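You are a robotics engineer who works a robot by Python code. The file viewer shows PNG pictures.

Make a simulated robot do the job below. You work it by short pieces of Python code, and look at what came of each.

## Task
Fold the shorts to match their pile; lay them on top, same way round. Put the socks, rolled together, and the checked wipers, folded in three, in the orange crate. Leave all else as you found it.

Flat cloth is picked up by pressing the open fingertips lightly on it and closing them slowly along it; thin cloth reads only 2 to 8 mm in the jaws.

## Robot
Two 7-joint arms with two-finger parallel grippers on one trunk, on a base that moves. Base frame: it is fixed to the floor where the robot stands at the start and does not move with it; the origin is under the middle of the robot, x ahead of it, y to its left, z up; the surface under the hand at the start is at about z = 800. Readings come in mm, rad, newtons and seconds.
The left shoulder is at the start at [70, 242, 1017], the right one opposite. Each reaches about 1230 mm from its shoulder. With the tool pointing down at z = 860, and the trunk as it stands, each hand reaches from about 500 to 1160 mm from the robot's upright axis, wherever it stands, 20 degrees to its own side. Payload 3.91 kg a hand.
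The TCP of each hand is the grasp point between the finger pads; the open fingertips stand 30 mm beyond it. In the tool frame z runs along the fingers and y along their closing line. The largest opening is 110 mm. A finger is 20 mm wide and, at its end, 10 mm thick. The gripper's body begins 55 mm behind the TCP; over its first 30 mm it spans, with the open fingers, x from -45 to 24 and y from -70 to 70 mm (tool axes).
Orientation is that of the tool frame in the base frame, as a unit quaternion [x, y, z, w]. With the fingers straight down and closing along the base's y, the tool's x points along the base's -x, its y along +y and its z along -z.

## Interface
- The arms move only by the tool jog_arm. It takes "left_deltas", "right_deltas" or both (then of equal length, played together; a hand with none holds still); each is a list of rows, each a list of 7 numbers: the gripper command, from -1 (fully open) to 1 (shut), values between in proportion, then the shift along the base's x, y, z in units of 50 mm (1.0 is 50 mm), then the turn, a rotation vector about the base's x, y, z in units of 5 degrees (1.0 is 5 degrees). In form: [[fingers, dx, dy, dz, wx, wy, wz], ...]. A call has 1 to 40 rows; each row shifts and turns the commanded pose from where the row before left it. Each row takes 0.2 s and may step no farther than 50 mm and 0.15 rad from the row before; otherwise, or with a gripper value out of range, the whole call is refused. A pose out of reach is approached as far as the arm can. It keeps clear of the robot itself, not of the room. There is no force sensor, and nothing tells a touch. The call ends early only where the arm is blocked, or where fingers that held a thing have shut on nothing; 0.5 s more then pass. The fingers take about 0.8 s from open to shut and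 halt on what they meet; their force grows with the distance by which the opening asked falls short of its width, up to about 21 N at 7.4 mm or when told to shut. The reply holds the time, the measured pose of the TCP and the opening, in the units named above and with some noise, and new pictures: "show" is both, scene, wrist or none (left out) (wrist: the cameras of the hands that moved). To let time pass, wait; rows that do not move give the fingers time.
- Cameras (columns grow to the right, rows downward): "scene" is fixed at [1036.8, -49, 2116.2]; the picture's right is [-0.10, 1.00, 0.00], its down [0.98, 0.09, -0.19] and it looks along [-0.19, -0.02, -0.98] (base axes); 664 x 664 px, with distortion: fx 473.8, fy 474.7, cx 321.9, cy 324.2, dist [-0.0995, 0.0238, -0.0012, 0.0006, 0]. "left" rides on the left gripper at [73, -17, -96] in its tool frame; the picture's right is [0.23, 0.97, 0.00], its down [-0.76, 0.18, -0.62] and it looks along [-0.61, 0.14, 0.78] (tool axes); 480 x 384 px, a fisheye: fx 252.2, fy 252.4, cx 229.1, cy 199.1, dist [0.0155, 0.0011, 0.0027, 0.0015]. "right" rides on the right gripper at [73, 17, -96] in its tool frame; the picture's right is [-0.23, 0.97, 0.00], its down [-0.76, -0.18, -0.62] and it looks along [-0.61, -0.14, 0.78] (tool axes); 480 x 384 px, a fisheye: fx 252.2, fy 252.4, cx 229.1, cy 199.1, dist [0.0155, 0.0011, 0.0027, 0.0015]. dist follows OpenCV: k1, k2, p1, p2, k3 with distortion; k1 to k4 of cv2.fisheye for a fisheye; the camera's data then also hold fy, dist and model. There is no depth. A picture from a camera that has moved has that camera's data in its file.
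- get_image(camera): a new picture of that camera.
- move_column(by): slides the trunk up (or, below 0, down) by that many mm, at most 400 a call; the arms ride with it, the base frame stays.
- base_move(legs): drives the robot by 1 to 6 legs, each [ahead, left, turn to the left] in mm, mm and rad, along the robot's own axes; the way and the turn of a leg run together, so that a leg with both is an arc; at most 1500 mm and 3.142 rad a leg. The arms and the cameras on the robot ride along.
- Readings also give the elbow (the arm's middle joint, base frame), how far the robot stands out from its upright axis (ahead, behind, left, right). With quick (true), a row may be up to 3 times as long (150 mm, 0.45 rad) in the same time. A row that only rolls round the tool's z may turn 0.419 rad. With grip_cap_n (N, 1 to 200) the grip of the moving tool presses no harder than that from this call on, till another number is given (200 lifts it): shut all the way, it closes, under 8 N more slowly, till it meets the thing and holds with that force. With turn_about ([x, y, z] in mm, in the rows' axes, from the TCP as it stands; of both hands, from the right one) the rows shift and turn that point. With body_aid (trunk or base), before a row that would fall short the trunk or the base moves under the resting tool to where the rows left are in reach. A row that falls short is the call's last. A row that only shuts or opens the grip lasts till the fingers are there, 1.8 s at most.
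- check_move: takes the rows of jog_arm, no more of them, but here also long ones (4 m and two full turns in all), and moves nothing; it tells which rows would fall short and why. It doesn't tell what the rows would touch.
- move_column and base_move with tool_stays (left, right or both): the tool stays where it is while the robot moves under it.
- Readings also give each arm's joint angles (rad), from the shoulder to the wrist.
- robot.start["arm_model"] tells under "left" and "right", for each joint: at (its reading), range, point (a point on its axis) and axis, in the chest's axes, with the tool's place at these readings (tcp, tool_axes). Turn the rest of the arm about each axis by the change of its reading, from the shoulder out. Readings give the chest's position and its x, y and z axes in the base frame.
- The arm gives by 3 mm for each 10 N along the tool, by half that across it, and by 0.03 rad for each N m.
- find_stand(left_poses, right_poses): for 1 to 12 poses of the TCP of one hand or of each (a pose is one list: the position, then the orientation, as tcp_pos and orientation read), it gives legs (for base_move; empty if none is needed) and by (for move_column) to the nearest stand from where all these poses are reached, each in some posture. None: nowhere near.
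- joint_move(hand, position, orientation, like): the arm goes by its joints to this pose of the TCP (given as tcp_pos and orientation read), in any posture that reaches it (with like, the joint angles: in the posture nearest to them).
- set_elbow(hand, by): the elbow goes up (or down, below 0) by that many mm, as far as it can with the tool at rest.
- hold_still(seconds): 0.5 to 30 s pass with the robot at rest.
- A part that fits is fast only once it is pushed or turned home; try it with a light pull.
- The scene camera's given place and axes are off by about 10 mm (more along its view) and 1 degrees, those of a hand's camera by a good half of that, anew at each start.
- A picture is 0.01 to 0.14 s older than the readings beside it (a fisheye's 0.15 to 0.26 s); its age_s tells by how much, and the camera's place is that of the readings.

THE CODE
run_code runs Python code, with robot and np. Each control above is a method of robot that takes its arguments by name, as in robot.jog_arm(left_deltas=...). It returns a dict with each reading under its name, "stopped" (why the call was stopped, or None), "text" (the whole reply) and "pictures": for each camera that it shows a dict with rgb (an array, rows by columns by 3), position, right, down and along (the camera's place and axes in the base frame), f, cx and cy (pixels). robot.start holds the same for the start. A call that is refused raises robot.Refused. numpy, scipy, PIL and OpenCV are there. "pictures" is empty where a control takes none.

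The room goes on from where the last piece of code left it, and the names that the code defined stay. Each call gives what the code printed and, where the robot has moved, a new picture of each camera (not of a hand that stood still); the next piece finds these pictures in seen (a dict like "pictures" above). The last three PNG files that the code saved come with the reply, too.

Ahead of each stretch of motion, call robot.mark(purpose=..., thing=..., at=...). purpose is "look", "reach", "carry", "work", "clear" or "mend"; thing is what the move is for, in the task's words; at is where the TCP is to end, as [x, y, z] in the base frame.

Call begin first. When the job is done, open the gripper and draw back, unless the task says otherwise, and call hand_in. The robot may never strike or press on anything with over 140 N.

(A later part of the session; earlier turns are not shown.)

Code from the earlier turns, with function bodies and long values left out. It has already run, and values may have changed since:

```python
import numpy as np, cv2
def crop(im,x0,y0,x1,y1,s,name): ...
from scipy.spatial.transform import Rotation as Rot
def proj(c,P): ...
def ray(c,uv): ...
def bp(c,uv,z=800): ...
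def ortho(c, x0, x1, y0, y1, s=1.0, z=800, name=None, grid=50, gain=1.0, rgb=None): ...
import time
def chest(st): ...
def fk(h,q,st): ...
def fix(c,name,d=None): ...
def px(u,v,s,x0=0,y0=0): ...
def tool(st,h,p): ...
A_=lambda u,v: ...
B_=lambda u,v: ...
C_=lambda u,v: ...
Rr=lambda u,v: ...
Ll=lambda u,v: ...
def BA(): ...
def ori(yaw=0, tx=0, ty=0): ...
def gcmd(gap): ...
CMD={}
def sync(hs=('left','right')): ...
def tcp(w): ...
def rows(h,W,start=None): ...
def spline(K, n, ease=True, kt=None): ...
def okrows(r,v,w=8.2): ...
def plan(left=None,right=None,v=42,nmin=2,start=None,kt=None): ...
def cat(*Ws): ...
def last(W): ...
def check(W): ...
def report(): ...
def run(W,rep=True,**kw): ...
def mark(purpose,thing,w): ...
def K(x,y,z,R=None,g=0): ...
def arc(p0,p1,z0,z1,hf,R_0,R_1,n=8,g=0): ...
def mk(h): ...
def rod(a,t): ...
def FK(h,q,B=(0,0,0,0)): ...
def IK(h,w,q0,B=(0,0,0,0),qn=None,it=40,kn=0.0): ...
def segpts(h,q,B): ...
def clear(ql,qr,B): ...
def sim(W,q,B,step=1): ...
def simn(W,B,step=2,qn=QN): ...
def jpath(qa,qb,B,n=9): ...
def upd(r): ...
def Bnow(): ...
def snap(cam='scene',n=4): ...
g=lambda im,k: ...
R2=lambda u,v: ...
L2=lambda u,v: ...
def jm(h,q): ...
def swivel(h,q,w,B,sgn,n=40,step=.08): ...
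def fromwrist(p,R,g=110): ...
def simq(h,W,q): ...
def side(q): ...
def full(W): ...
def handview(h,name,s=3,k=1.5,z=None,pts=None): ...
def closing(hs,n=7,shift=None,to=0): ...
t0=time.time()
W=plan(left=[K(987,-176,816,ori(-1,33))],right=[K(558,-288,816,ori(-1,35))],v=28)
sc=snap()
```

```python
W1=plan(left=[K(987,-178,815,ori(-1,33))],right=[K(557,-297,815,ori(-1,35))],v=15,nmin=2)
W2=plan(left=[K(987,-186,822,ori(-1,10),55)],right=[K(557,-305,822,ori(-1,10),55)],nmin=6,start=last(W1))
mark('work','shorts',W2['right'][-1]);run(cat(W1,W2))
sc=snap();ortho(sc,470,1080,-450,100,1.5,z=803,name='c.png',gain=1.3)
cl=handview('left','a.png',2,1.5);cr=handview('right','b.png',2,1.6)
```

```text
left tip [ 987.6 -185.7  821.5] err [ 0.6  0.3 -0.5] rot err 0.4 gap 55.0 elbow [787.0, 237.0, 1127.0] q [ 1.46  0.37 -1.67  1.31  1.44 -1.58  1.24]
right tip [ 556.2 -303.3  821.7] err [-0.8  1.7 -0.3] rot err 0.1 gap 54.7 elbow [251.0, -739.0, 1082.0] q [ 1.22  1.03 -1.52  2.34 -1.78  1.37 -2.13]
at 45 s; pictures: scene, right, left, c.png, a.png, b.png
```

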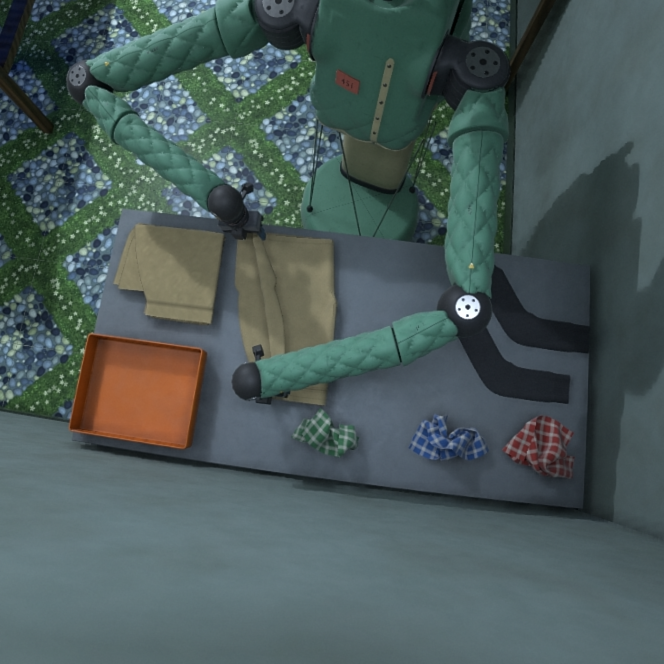

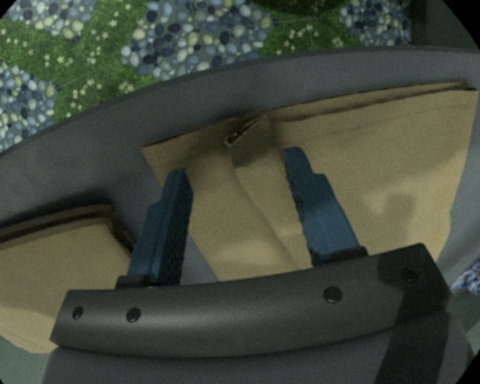

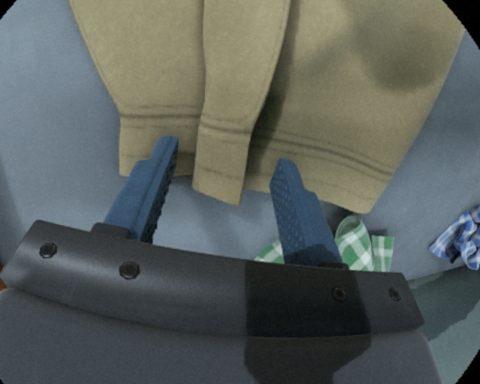

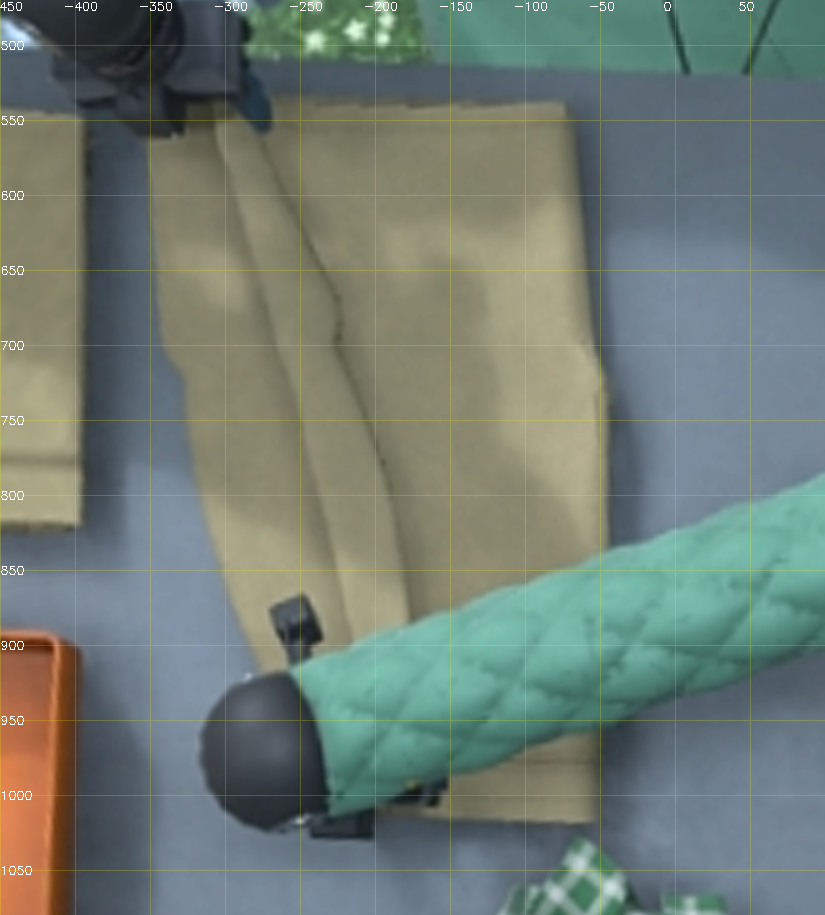

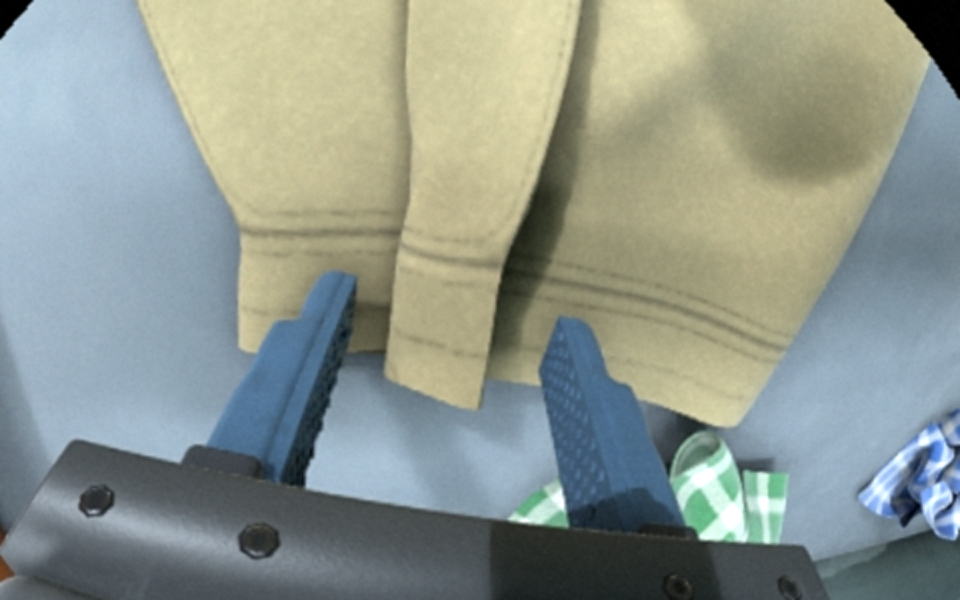

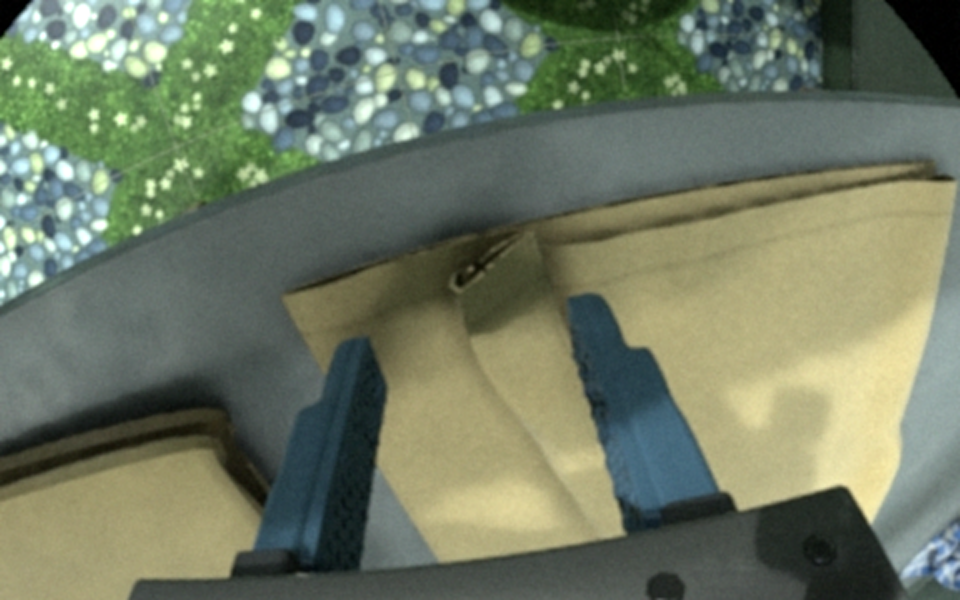

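```python
W1=plan(left=[K(982,-180,842,ori(-1,5),55),K(965,-152,835,ori(0,0),0),K(960,-152,808,ori(),0)],right=[K(560,-298,842,ori(-1,5),55),K(580,-248,835,ori(),0),K(585,-246,807,ori(),0)],v=22,kt=[0,1,3,4.3])
W2=plan(left=[K(955,-200,808,ori(),0),K(935,-226,809,ori(),0),K(860,-246,809,ori(),0)],right=[K(587,-295,807,ori(),0),K(610,-308,808,ori(),0),K(690,-288,808,ori(),0)],v=20,start=last(W1))
W=cat(W1,W2);full(W);mark('work','shorts',W['right'][-1]);run(W)
sc=snap();ortho(sc,470,1080,-450,100,1.5,z=803,name='c.png',gain=1.3)
cl=handview('left','a.png',2,1.5);cr=handview('right','b.png',2,1.6)
```

```text
rows 21 err 0 clear 35 ymax 376 elbow zmin 1056 margin 0.16 | every row is in reach
left tip [ 860.9 -246.1  808.5] err [ 0.9 -0.1 -0.5] rot err 0.4 gap 0.0 elbow [783.0, 249.0, 1100.0] q [ 1.41  0.39 -1.63  1.58  1.41 -1.46  1.5 ]
right tip [ 689.4 -286.6  808.3] err [-0.6  1.4  0.3] rot err 0.3 gap 0.0 elbow [379.0, -681.0, 1072.0] q [ 1.29  0.77 -1.54  2.07 -1.84  1.52 -2.15]
at 50 s; pictures: scene, right, left, c.png, a.png, b.png
```

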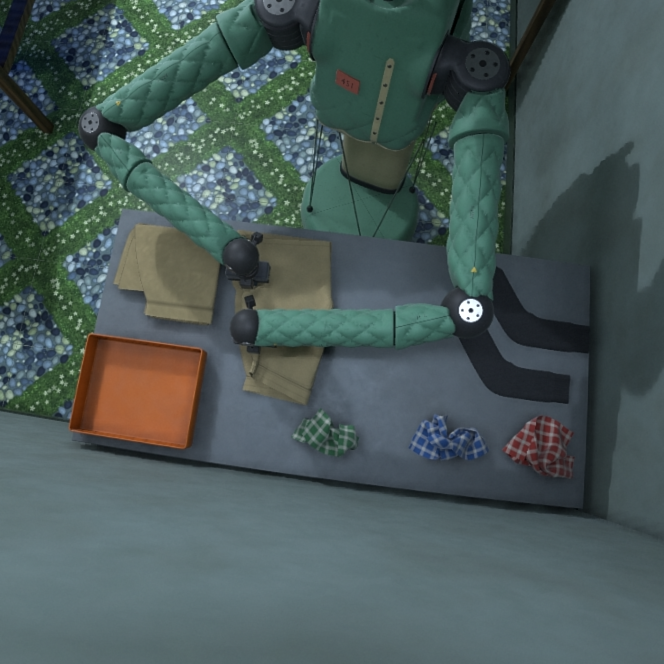

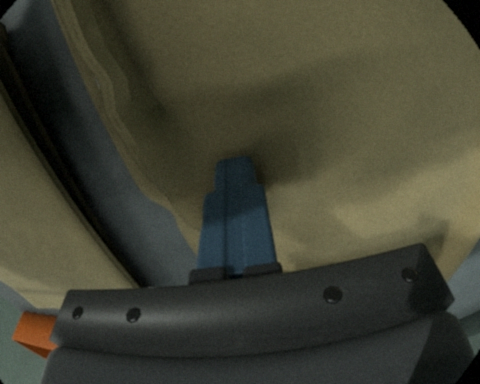

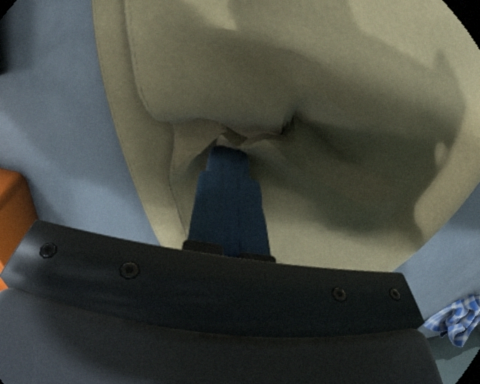

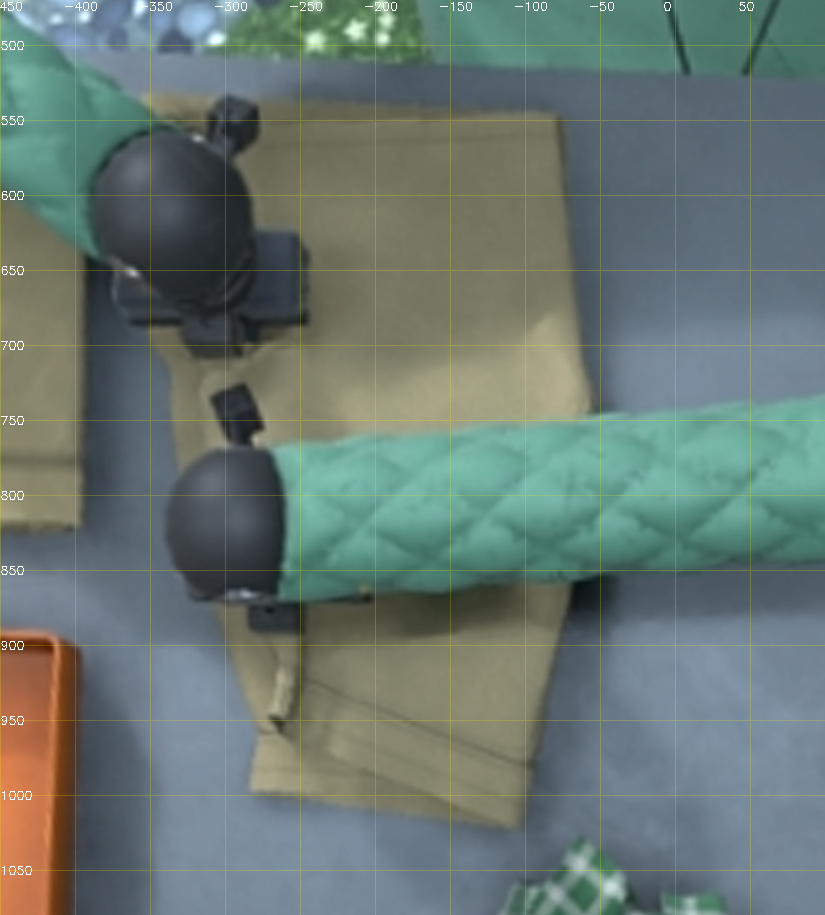

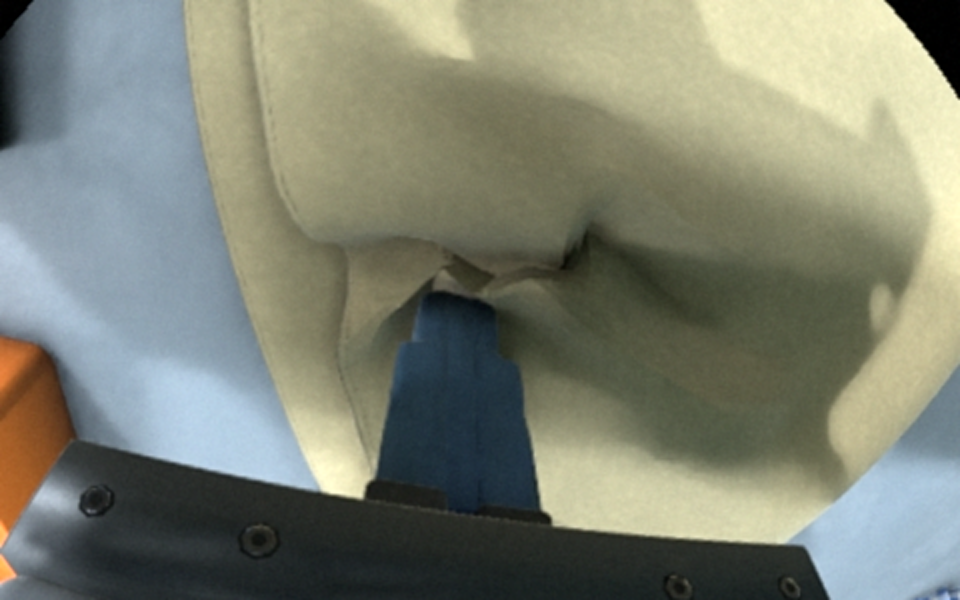

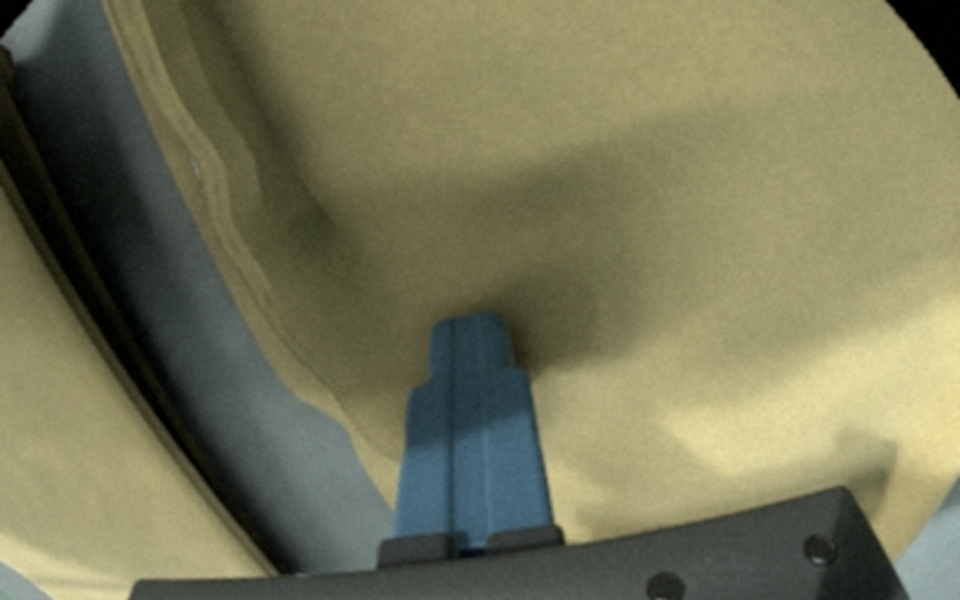

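```python
W=plan(left=[K(875,-235,850,ori(),10),K(965,-60,930,ori(-10),50)],right=[K(690,-288,850,ori(),10),K(850,-370,930,ori(-10),50)],v=40)
full(W);mark('reach','shorts',W['left'][-1]);run(W)
sc=snap();ortho(sc,470,1080,-450,100,1.5,z=803,name='c.png',gain=1.3)
cl=handview('left','a.png',2,1.5);cr=handview('right','b.png',2,1.6)
```

```text
rows 11 err 0 clear 37 ymax 464 elbow zmin 1069 margin 0.38 | every row is in reach
left tip [966.1 -58.9 929.8] err [ 1.1  1.1 -0.2] rot err 0.3 gap 48.6 elbow [762.0, 406.0, 1168.0] q [ 1.53  0.69 -1.56  1.64  1.53 -1.55  1.07]
right tip [ 849.5 -368.6  930.2] err [-0.5  1.4  0.2] rot err 0.1 gap 48.6 elbow [431.0, -657.0, 1137.0] q [ 1.45  0.68 -1.45  1.69 -1.67  1.62 -2.27]
at 54 s; pictures: scene, right, left, c.png, a.png, b.png
```

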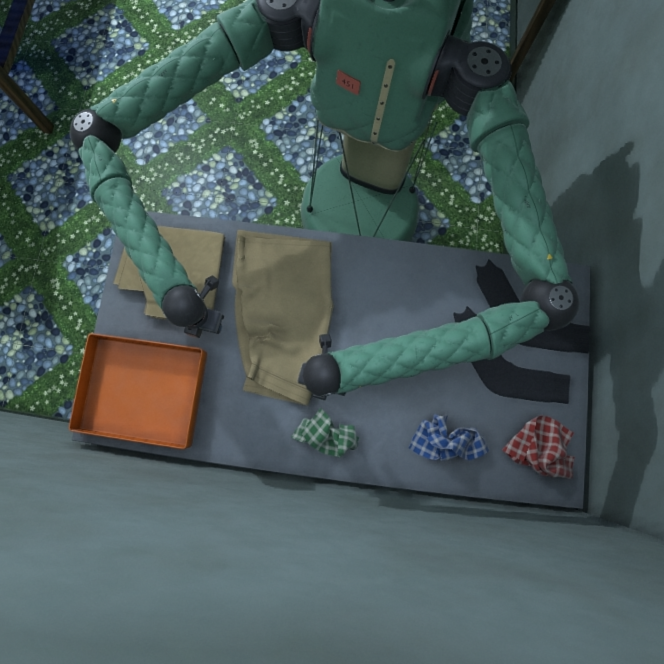

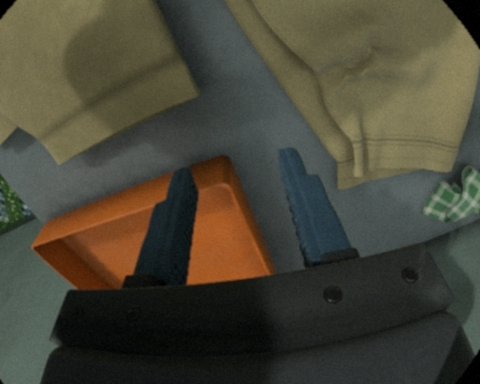

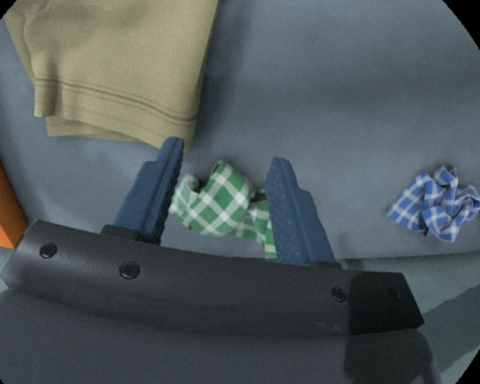

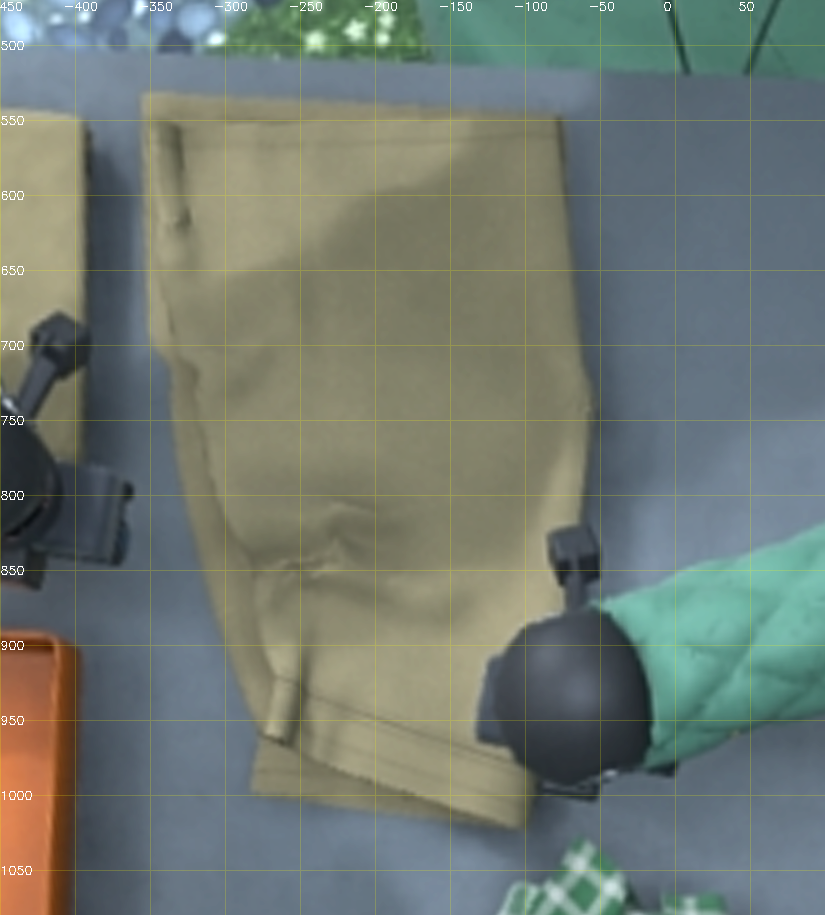

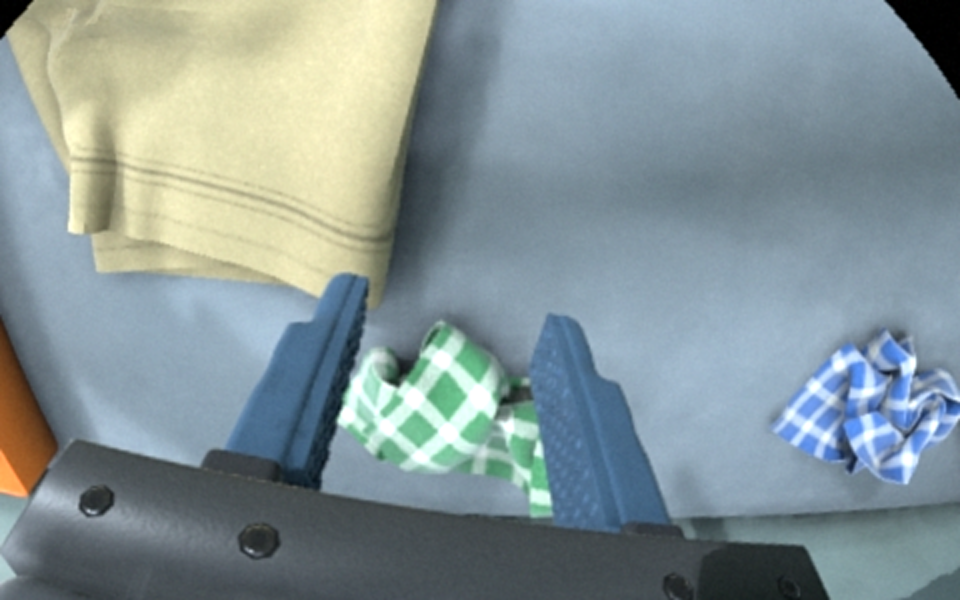

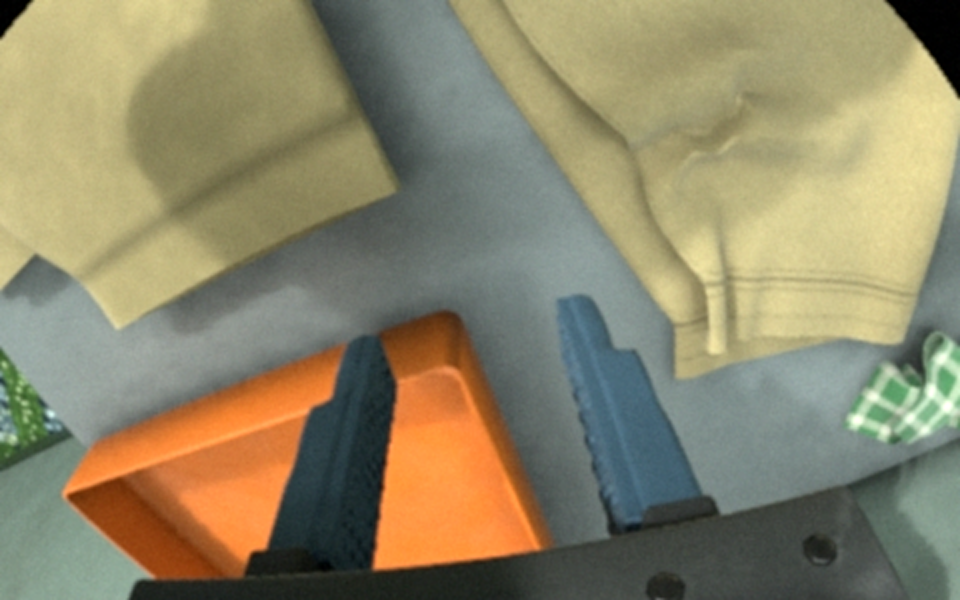

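```python
def tri(*obs):
    A=np.zeros((3,3));b=np.zeros(3);L=[]
    for c,uv in obs:
        d=ray(c,uv)[0];M=np.eye(3)-np.outer(d,d);A+=M;b+=M@c['position'];L.append((M,c['position']))
    P=np.linalg.solve(A,b);return P.round(1),[round(float(np.linalg.norm(M@(P-o))),1) for M,o in L]
print('ridge end',tri((cl,px(88,233,2)),(cr,px(717,352,2))))
print('ridge seam',tri((cl,px(90,162,2)),(cr,px(712,285,2))))
print('bottom corner',tri((cl,px(97,270,2)),(cr,px(678,378,2))))
print('fold corner',tri((cl,px(380,305,2)),(cr,px(903,343,2))))
print('fold seam',tri((cl,px(391,243,2)),(cr,px(912,300,2))))
crop(g(cl['rgb'],1.5),0,0,220,170,5,'a.png');crop(g(cr['rgb'],1.5),280,20,480,200,5,'b.png')
```

```text
ridge end (array([ 969.5, -260.4,  823.3]), [1.0, 1.0])
ridge seam (array([ 931.5, -255. ,  813.3]), [0.5, 0.5])
bottom corner (array([1001.2, -281.2,  799.9]), [0.0, 0.0])
fold corner (array([1026.6,  -98. ,  812. ]), [3.2, 3.2])
fold seam (array([992.4, -91.7, 808.9]), [3.7, 3.7])
at 54 s; pictures: a.png, b.png
```

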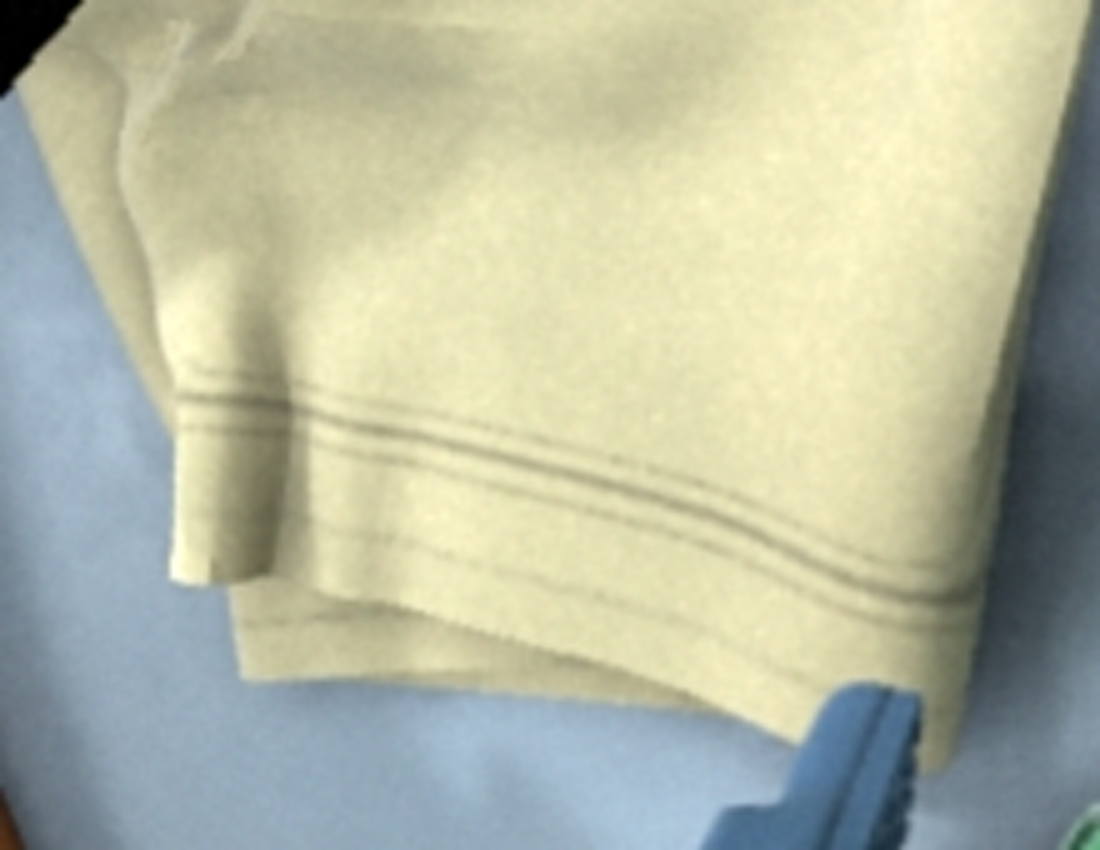

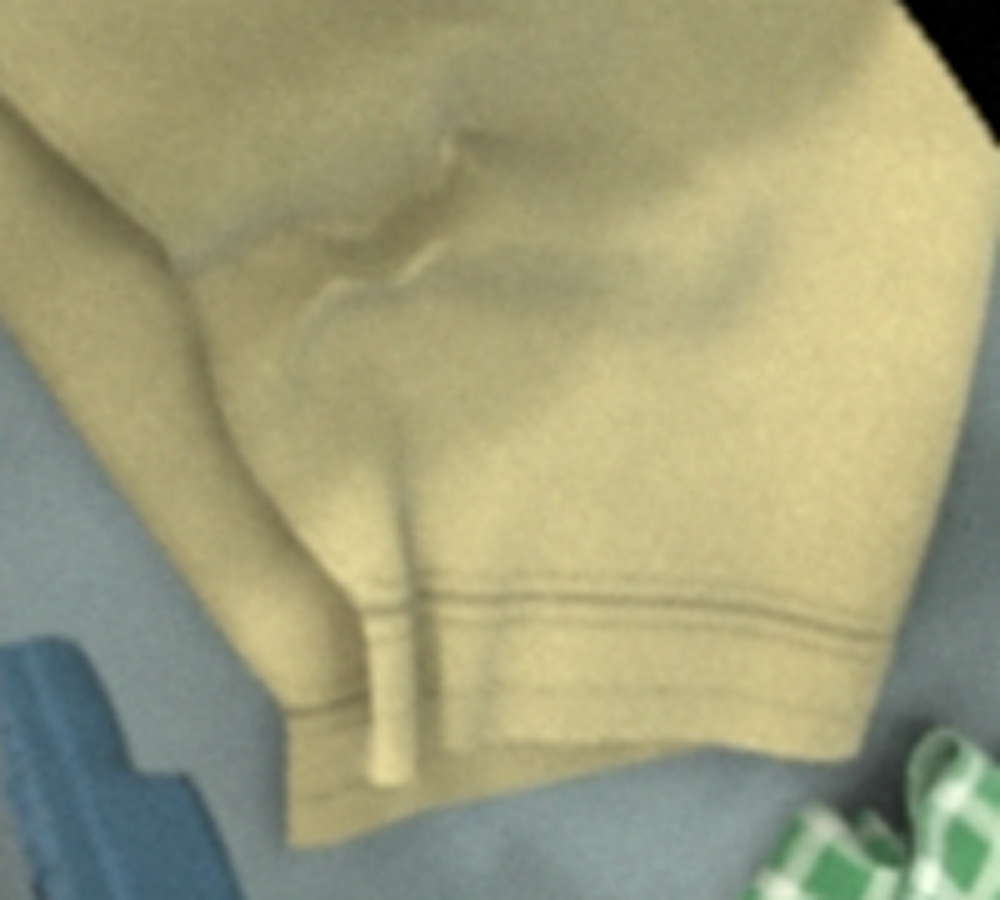

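```python
sync()
W=plan(left=[K(860,-30,915,ori(-50),80),K(745,-40,900,ori(-90),105)],right=[K(945,-265,860,ori(-8),42),K(953,-259,808,ori(-8),42)],v=35,kt=[0,1.6,2.4])
full(W);mark('mend','shorts',W['right'][-1]);run(W)
run(closing(['right'],4))
W=plan(right=[K(975,-261,812,ori(-4),0),K(1000,-263,811,ori(-2),0)],v=12)
mark('mend','shorts',W['right'][-1]);run(W)
sc=snap();ortho(sc,470,1080,-450,100,1.5,z=803,name='c.png',gain=1.3)
cr=handview('right','b.png',2,1.6)
```

```text
rows 18 err 0 clear 99 ymax 525 elbow zmin 1073 margin 0.36 | every row is in reach
left tip [745.2 -41.5 902.5] err [ 0.2 -1.5  2.5] rot err 0.4 gap 103.7 elbow [739.0, 462.0, 1159.0] q [ 1.49  0.8  -1.61  2.15  1.46 -1.51  0.09]
right tip [ 953.5 -259.4  810.7] err [ 0.5 -0.4  2.7] rot err 0.3 gap 42.6 elbow [532.0, -542.0, 1083.0] q [ 1.35  0.39 -1.52  1.37 -1.77  1.49 -2.32]
left tip [744.5 -41.3 900.1] err [-0.5 -1.3  0.1] rot err 0.5 gap 103.7 elbow [739.0, 462.0, 1157.0] q [ 1.49  0.8  -1.61  2.15  1.46 -1.51  0.09]
right tip [ 953.3 -259.1  808.2] err [ 0.3 -0.1  0.2] rot err 0.1 gap 3.8 elbow [532.0, -540.9, 1081.0] q [ 1.35  0.39 -1.52  1.37 -1.77  1.49 -2.32]
left tip [744.4 -41.3 900.2] err [-0.6 -1.3  0.2] rot err 0.4 gap 103.7 elbow [739.0, 462.0, 1157.0] q [ 1.49  0.8  -1.61  2.15  1.46 -1.51  0.09]
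right tip [ 999.6 -263.1  811.2] err [-0.4 -0.1  0.2] rot err 0.3 gap 3.8 elbow [555.0, -510.0, 1087.0] q [ 1.37  0.32 -1.52  1.22 -1.75  1.48 -2.51]
at 71 s; pictures: scene, right, left, c.png, b.png
```

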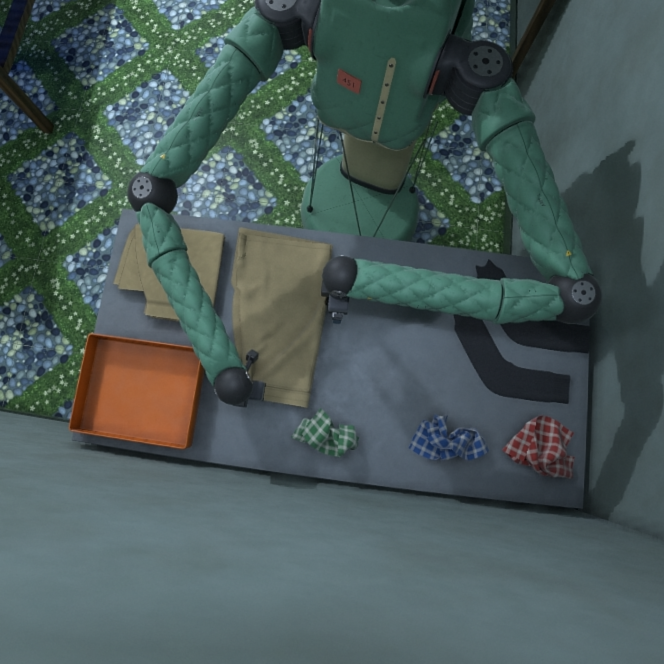

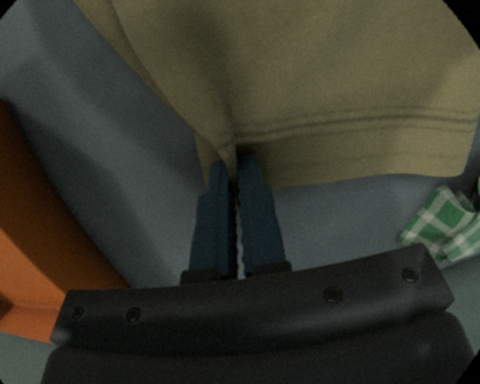

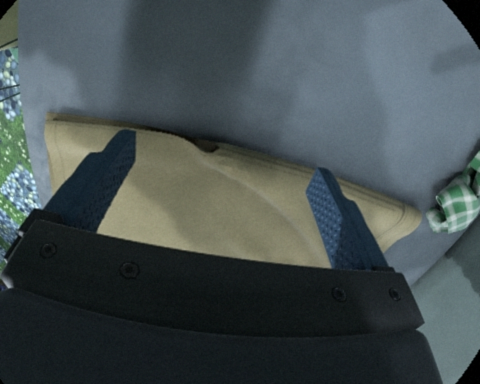

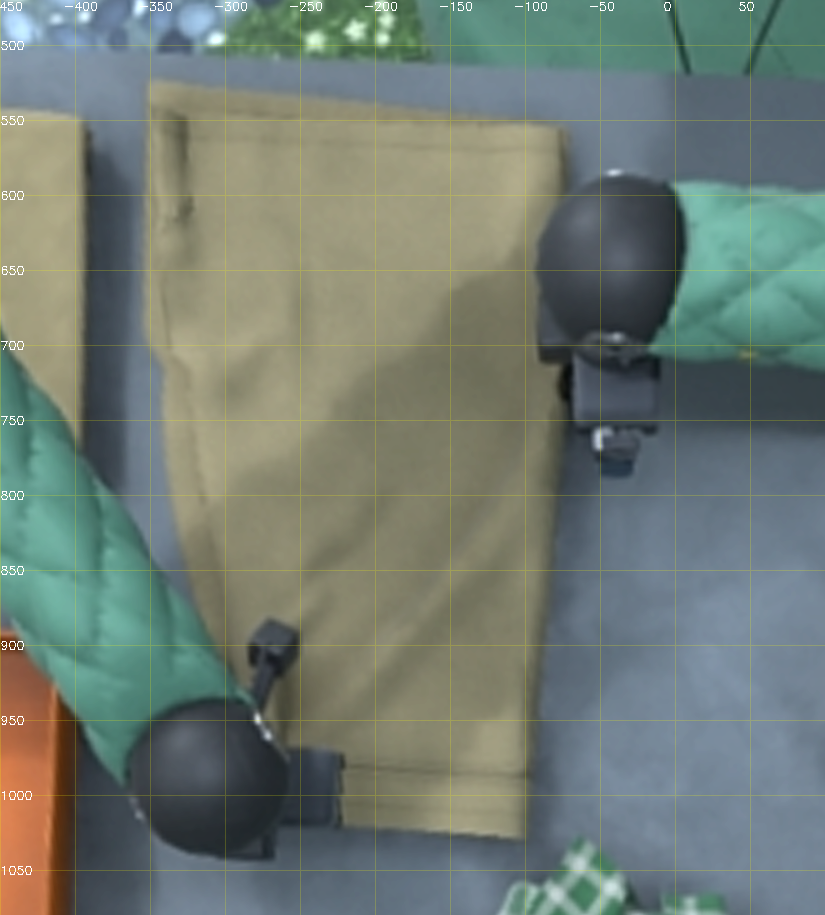

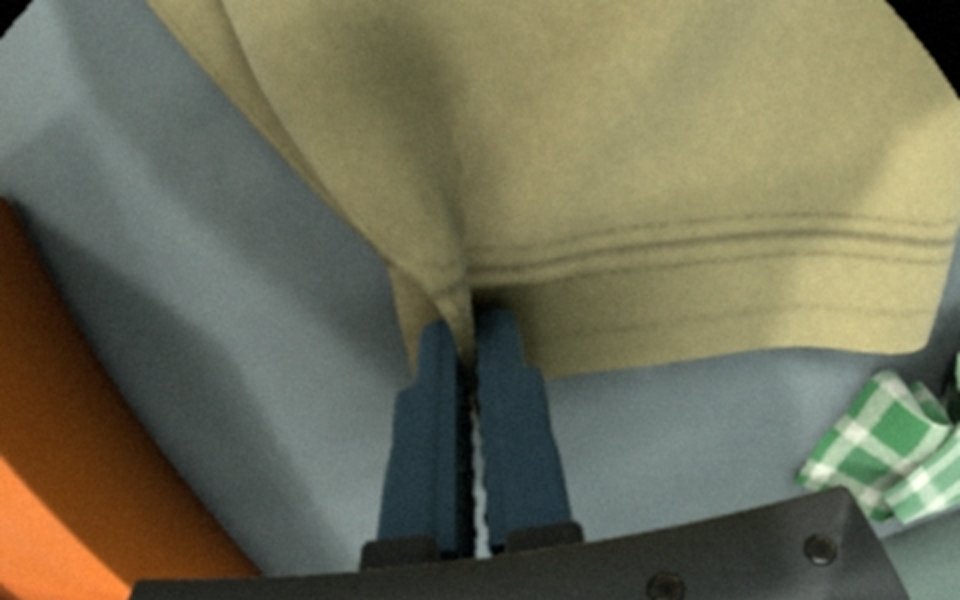

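```python
def Bn():
    b=Bnow();return (b[0],b[1]-4.7,b[2],b[3])
def ridge(yaw,lean):  # closing along the shorts' length; lean>0: fingers point ahead
    return {h:Rot.from_euler('z',yaw,degrees=True)*ori(s*90,0,-lean) for h,s in(('left',-1),('right',1))}
Wr=plan(right=[K(1000,-268,817,ori(-2,40),0)],nmin=5)
Wr2=plan(right=[K(1000,-280,832,ori(-2,40),24),K(960,-300,890,ori(10,20),60),K(760,-290,870,ridge(-6,0)['right'],90),K(731,-287,830,ridge(-6,0)['right'],90)],left=[K(745,-41,900,ori(-90),104),K(746,-50,890,ori(-91),100),K(750,-100,860,ridge(-6,0)['left'],90),K(750,-108,830,ridge(-6,0)['left'],90)],start=last(Wr),kt=[0,.7,1.6,4.2,5])
Wr['left']=[CMD['left']]*len(Wr['right']);Wa=cat(Wr,Wr2);qa=full(Wa);print(qa)
def pair(x,y,z,yaw,lean,gp=0,d=180):
    R=ridge(yaw,lean);a=np.radians(yaw);return {'left':K(x,y,z,R['left'],gp),'right':K(x+d*np.sin(a),y-d*np.cos(a),z,R['right'],gp)}
def pplan(ps,**kw): return plan(left=[p['left'] for p in ps],right=[p['right'] for p in ps],**kw)
Wb=pplan([pair(750,-108,803,-6,0)],start=last(Wa))
Wc=pplan([pair(770,-110,950,-6,0),pair(810,-170,1080,-5,0),pair(850,-400,1085,-2,0),pair(850,-425,1055,-2,0),pair(720,-424,945,-2,28),pair(590,-423,836,-2,55),pair(540,-423,880,-2,55)],start=last(Wb))
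print(full(cat(Wa,Wb,Wc)))
for Bt in [(109,23,-.3,170),(110,-250,-.3,170),(60,-350,-.15,170),(30,-450,0,170),(110,-100,-.6,170)]:
    Wd={h:Wc[h][12:] for h in Wc};q,o,qe=simn(Wd,Bt,2,qa);print(Bt,'err %.0f clear %.0f margin %.2f'%(o[:,0].max(),o[:,1].min(),o[:,3].min()),qe)
```

```text
rows 29 err 196 clear 71 ymax 522 elbow zmin 1000 margin 0.00 | right hand would fall short: row 18, 19, 20, 21, 22, 23, 24, 25 (row 18: joint 7 at its end (1 is at the shoulder); short by 22.0 mm and 0.14 rad; another posture of the arm reaches the last pose; with body_aid the robot looks for a place from which the rows are in reach)
{'left': array([ 1.42,  0.66, -1.67,  2.03,  1.37, -1.46,  0.01]), 'right': array([ 1.8 ,  0.63, -2.12,  1.98, -1.57,  1.11, -3.  ])}
rows 63 err 409 clear 45 ymax 522 elbow zmin 1000 margin 0.00 | left hand would fall short: row 29, 30, 31, 32, 33, 34, 35, 36, 37, 38 (row 29: the arm would meet the other arm; short by 19.0 mm and 0.0 rad; the last pose is in reach with the trunk moved by 50.0 mm; with body_aid the robot looks for a place from which the rows are in reach)
right hand would fall short: row 12, 13, 14, 15, 16, 17, 18, 19, 20, 21, 22, 23, 24, 25, 26, 27, 28, 29, 30, 31, 32, 33, 34, 35, 36, 37, 38, 39, 40 (row 12: joint 7 at its end (1 is at the shoulder); short by 23.0 mm and 0.14 rad; another posture of the arm reaches the last pose; with body_aid the robot looks for a place from which the rows are in reach)
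{'left': array([ 1.66, -0.3 , -1.97,  1.86,  0.91, -1.9 ,  0.88]), 'right': array([ 0.34,  1.77, -0.91,  2.36, -2.86,  0.42, -3.  ])}
(109, 23, -0.3, 170) err 409 clear 48 margin 0.00 {'left': array([ 1.66, -0.29, -1.98,  1.86,  0.9 , -1.89,  0.88]), 'right': array([ 0.27,  1.76, -0.83,  2.35, -2.86,  0.43, -3.  ])}
(110, -250, -0.3, 170) err 268 clear 8 margin 0.00 {'left': array([ 1.71,  0.01, -2.14,  2.43,  0.84, -2.01,  1.18]), 'right': array([ 1.52,  1.22, -2.18,  2.51, -2.86,  1.22, -3.  ])}
(60, -350, -0.15, 170) err 230 clear 52 margin 0.00 {'left': array([ 1.58,  0.24, -2.11,  2.51,  0.5 , -2.01,  0.83]), 'right': array([ 1.92,  0.71, -2.57,  2.51, -2.86,  1.5 , -2.46])}
(30, -450, 0, 170) err 192 clear 67 margin 0.00 {'left': array([ 1.39,  0.51, -1.96,  2.51,  0.21, -1.9 ,  0.4 ]), 'right': array([ 1.92,  0.45, -2.57,  2.51, -2.86,  1.67, -2.2 ])}
(110, -100, -0.6, 170) err 373 clear 49 margin 0.00 {'left': array([ 1.7 ,  0.09, -2.09,  2.27,  0.98, -2.01,  1.2 ]), 'right': array([ 1.83,  1.04, -2.35,  2.41, -2.86,  0.73, -3.  ])}
at 71 s; pictures: scene
```

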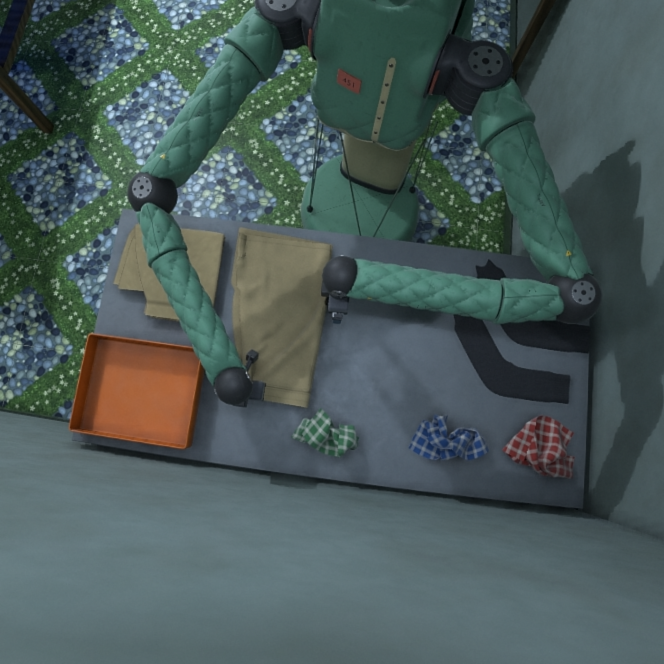

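```python
def ridge(yaw,lean): return {h:Rot.from_euler('z',yaw,degrees=True)*ori(-90,0,-lean) for h in('left','right')}
Wr2=plan(right=[K(1000,-280,832,ori(-2,40),24),K(960,-300,890,ori(-15,20),60),K(760,-290,870,ridge(-6,0)['right'],90),K(731,-287,830,ridge(-6,0)['right'],90)],left=[K(745,-41,900,ori(-90),104),K(746,-50,890,ori(-91),100),K(750,-100,860,ridge(-6,0)['left'],90),K(750,-108,830,ridge(-6,0)['left'],90)],start=last(Wr),kt=[0,.7,1.6,4.2,5])
Wa=cat(Wr,Wr2);qa=full(Wa);print(qa)
Wb=pplan([pair(750,-108,803,-6,0)],start=last(Wa))
for lean in(55,45):
  Wc=pplan([pair(770,-110,950,-6,0),pair(810,-170,1080,-5,0),pair(850,-400,1085,-2,0),pair(850,-425,1055,-2,0),pair(720,-424,945,-2,lean/2),pair(590,-423,836,-2,lean),pair(550,-423,880,-2,lean)],start=last(Wb))
  if lean==55: print(full(cat(Wa,Wb,Wc)))
  for Bt in [(109,23,-.3,170),(110,-100,-.3,170),(50,-150,-.3,170),(0,-250,-.3,170),(0,-450,0,170),(-60,-450,0,170),(110,0,-.6,170),(110,23,-.8,170)]:
    Wd={h:Wc[h][14:] for h in Wc};q,o,qe=simn(Wd,Bt,2,qa);print(lean,Bt,'err %.0f clear %.0f margin %.2f'%(o[:,0].max(),o[:,1].min(),o[:,3].min()),qe)
```

```text
rows 30 err 0 clear 36 ymax 522 elbow zmin 1000 margin 0.16 | every row is in reach
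{'left': array([ 1.42,  0.66, -1.67,  2.03,  1.37, -1.46,  0.01]), 'right': array([ 1.3 ,  0.73, -1.5 ,  1.98, -1.81,  1.55, -0.52])}
rows 64 err 20 clear 35 ymax 522 elbow zmin 1000 margin 0.00 | every row is in reach
{'left': array([ 1.66, -0.29, -1.98,  1.86,  0.91, -1.88,  0.87]), 'right': array([ 1.14,  1.7 , -1.62,  2.34, -2.81,  0.44, -0.43])}
55 (109, 23, -0.3, 170) err 15 clear 35 margin 0.00 {'left': array([ 1.65, -0.27, -1.98,  1.86,  0.89, -1.88,  0.86]), 'right': array([ 0.99,  1.69, -1.48,  2.33, -2.84,  0.44, -0.39])}
55 (110, -100, -0.3, 170) err 35 clear 34 margin 0.00 {'left': array([ 1.61, -0.1 , -1.99,  2.13,  0.82, -2.01,  0.94]), 'right': array([ 0.56,  1.56, -1.08,  2.51, -2.86,  0.74, -0.24])}
55 (50, -150, -0.3, 170) err 19 clear 34 margin 0.00 {'left': array([ 1.56,  0.08, -1.97,  2.2 ,  0.68, -2.  ,  0.81]), 'right': array([ 0.59,  1.33, -1.02,  2.48, -2.86,  0.93, -0.39])}
55 (0, -250, -0.3, 170) err 32 clear 34 margin 0.00 {'left': array([ 1.49,  0.35, -1.95,  2.34,  0.49, -1.99,  0.67]), 'right': array([ 0.81,  1.06, -1.23,  2.46, -2.86,  1.19, -0.36])}
55 (0, -450, 0, 170) err 38 clear 35 margin 0.00 {'left': array([ 1.4 ,  0.55, -1.93,  2.49,  0.22, -1.81,  0.35]), 'right': array([ 1.88,  0.57, -2.49,  2.51, -2.86,  1.6 ,  0.78])}
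55 (-60, -450, 0, 170) err 34 clear 35 margin 0.00 {'left': array([ 1.41,  0.59, -1.89,  2.39,  0.25, -1.68,  0.28]), 'right': array([ 1.7 ,  0.76, -2.23,  2.49, -2.86,  1.53,  0.47])}
55 (110, 0, -0.6, 170) err 0 clear 35 margin 0.00 {'left': array([ 1.63,  0.04, -2.  ,  2.05,  0.92, -2.01,  1.01]), 'right': array([ 0.95,  1.25, -1.29,  2.25, -2.55,  0.63, -0.78])}
55 (110, 23, -0.8, 170) err 0 clear 35 margin 0.00 {'left': array([ 1.67,  0.2 , -2.04,  2.1 ,  0.99, -2.01,  1.11]), 'right': array([ 1.02,  0.99, -1.3 ,  2.12, -2.37,  0.67, -1.02])}
45 (109, 23, -0.3, 170) err 0 clear 35 margin 0.19 {'left': array([ 1.64, -0.22, -1.91,  1.86,  0.97, -1.79,  0.81]), 'right': array([ 1.03,  1.66, -1.42,  2.32, -2.39,  0.58, -0.76])}
45 (110, -100, -0.3, 170) err 0 clear 35 margin 0.01 {'left': array([ 1.59, -0.03, -1.91,  2.14,  0.9 , -1.9 ,  0.88]), 'right': array([ 1.01,  1.53, -1.44,  2.5 , -2.64,  0.83, -0.47])}
45 (50, -150, -0.3, 170) err 0 clear 35 margin 0.05 {'left': array([ 1.56,  0.14, -1.9 ,  2.2 ,  0.8 , -1.88,  0.77]), 'right': array([ 1.06,  1.34, -1.43,  2.46, -2.64,  0.99, -0.43])}
45 (0, -250, -0.3, 170) err 0 clear 35 margin 0.07 {'left': array([ 1.5 ,  0.4 , -1.88,  2.34,  0.66, -1.87,  0.63]), 'right': array([ 1.14,  1.07, -1.51,  2.44, -2.69,  1.22, -0.31])}
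45 (0, -450, 0, 170) err 30 clear 35 margin 0.00 {'left': array([ 1.43,  0.57, -1.86,  2.47,  0.46, -1.72,  0.33]), 'right': array([ 1.21,  0.91, -1.67,  2.51, -2.8 ,  1.66,  0.11])}
45 (-60, -450, 0, 170) err 0 clear 35 margin 0.04 {'left': array([ 1.44,  0.6 , -1.83,  2.37,  0.48, -1.61,  0.25]), 'right': array([ 1.23,  0.91, -1.63,  2.47, -2.75,  1.57,  0.05])}
45 (110, 0, -0.6, 170) err 0 clear 35 margin 0.07 {'left': array([ 1.58,  0.13, -1.89,  2.06,  0.96, -1.94,  0.93]), 'right': array([ 1.07,  1.21, -1.34,  2.24, -2.31,  0.8 , -0.92])}
45 (110, 23, -0.8, 170) err 0 clear 35 margin 0.01 {'left': array([ 1.54,  0.32, -1.87,  2.11,  0.96, -2.  ,  0.98]), 'right': array([ 1.11,  0.95, -1.34,  2.1 , -2.21,  0.85, -1.09])}
at 71 s; pictures: scene
```

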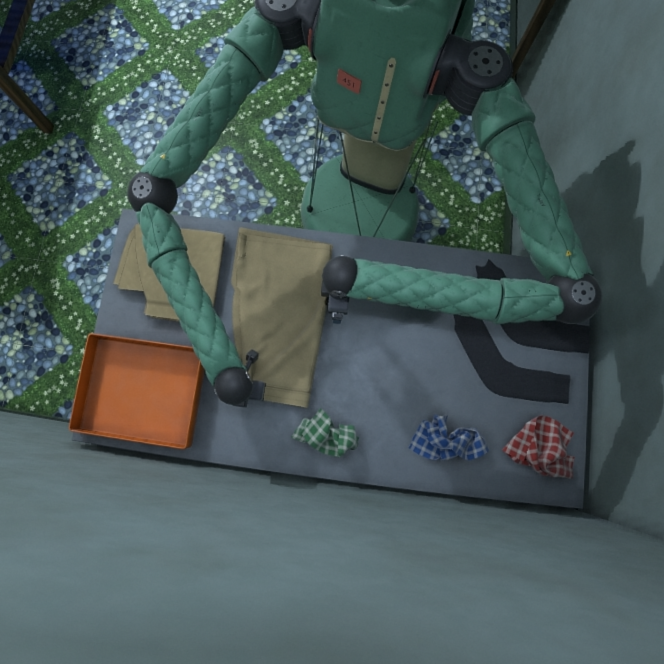

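```python
def pair(x,y,z,yaw,lean,gp=0,d=188):
    R=ridge(yaw,lean);a=np.radians(yaw);return {'left':K(x,y,z,R['left'],gp),'right':K(x+d*np.sin(a),y-d*np.cos(a),z,R['right'],gp)}
pp=pair(750,-106,845,-6,0,90)
Wr2=plan(right=[K(1000,-280,832,ori(-2,40),24),K(960,-305,890,ori(-15,20),60),K(760,-298,880,pp['right'][1],90),pp['right']],left=[K(745,-41,900,ori(-90),104),K(746,-50,890,ori(-91),100),K(750,-98,865,pp['left'][1],90),pp['left']],start=last(Wr),kt=[0,.7,1.6,4.2,5])
Wa=cat(Wr,Wr2);mark('reach','shorts',Wa['right'][-1]);run(Wa)
sc=snap();ortho(sc,470,1080,-450,100,1.5,z=803,name='c.png',gain=1.3)
cl=handview('left','a.png',2,1.5,805);cr=handview('right','b.png',2,1.6,805)
```

```text
left tip [ 749.5 -106.9  844.6] err [-0.5 -0.9 -0.4] rot err 0.5 gap 90.6 elbow [762.0, 394.0, 1126.0] q [ 1.44  0.66 -1.65  2.04  1.4  -1.47  0.02]
right tip [ 730.9 -292.8  845.4] err [0.6 0.2 0.4] rot err 0.2 gap 88.6 elbow [396.0, -671.0, 1080.0] q [ 1.3   0.74 -1.47  1.99 -1.8   1.57 -0.53]
at 83 s; pictures: scene, right, left, c.png, a.png, b.png
```

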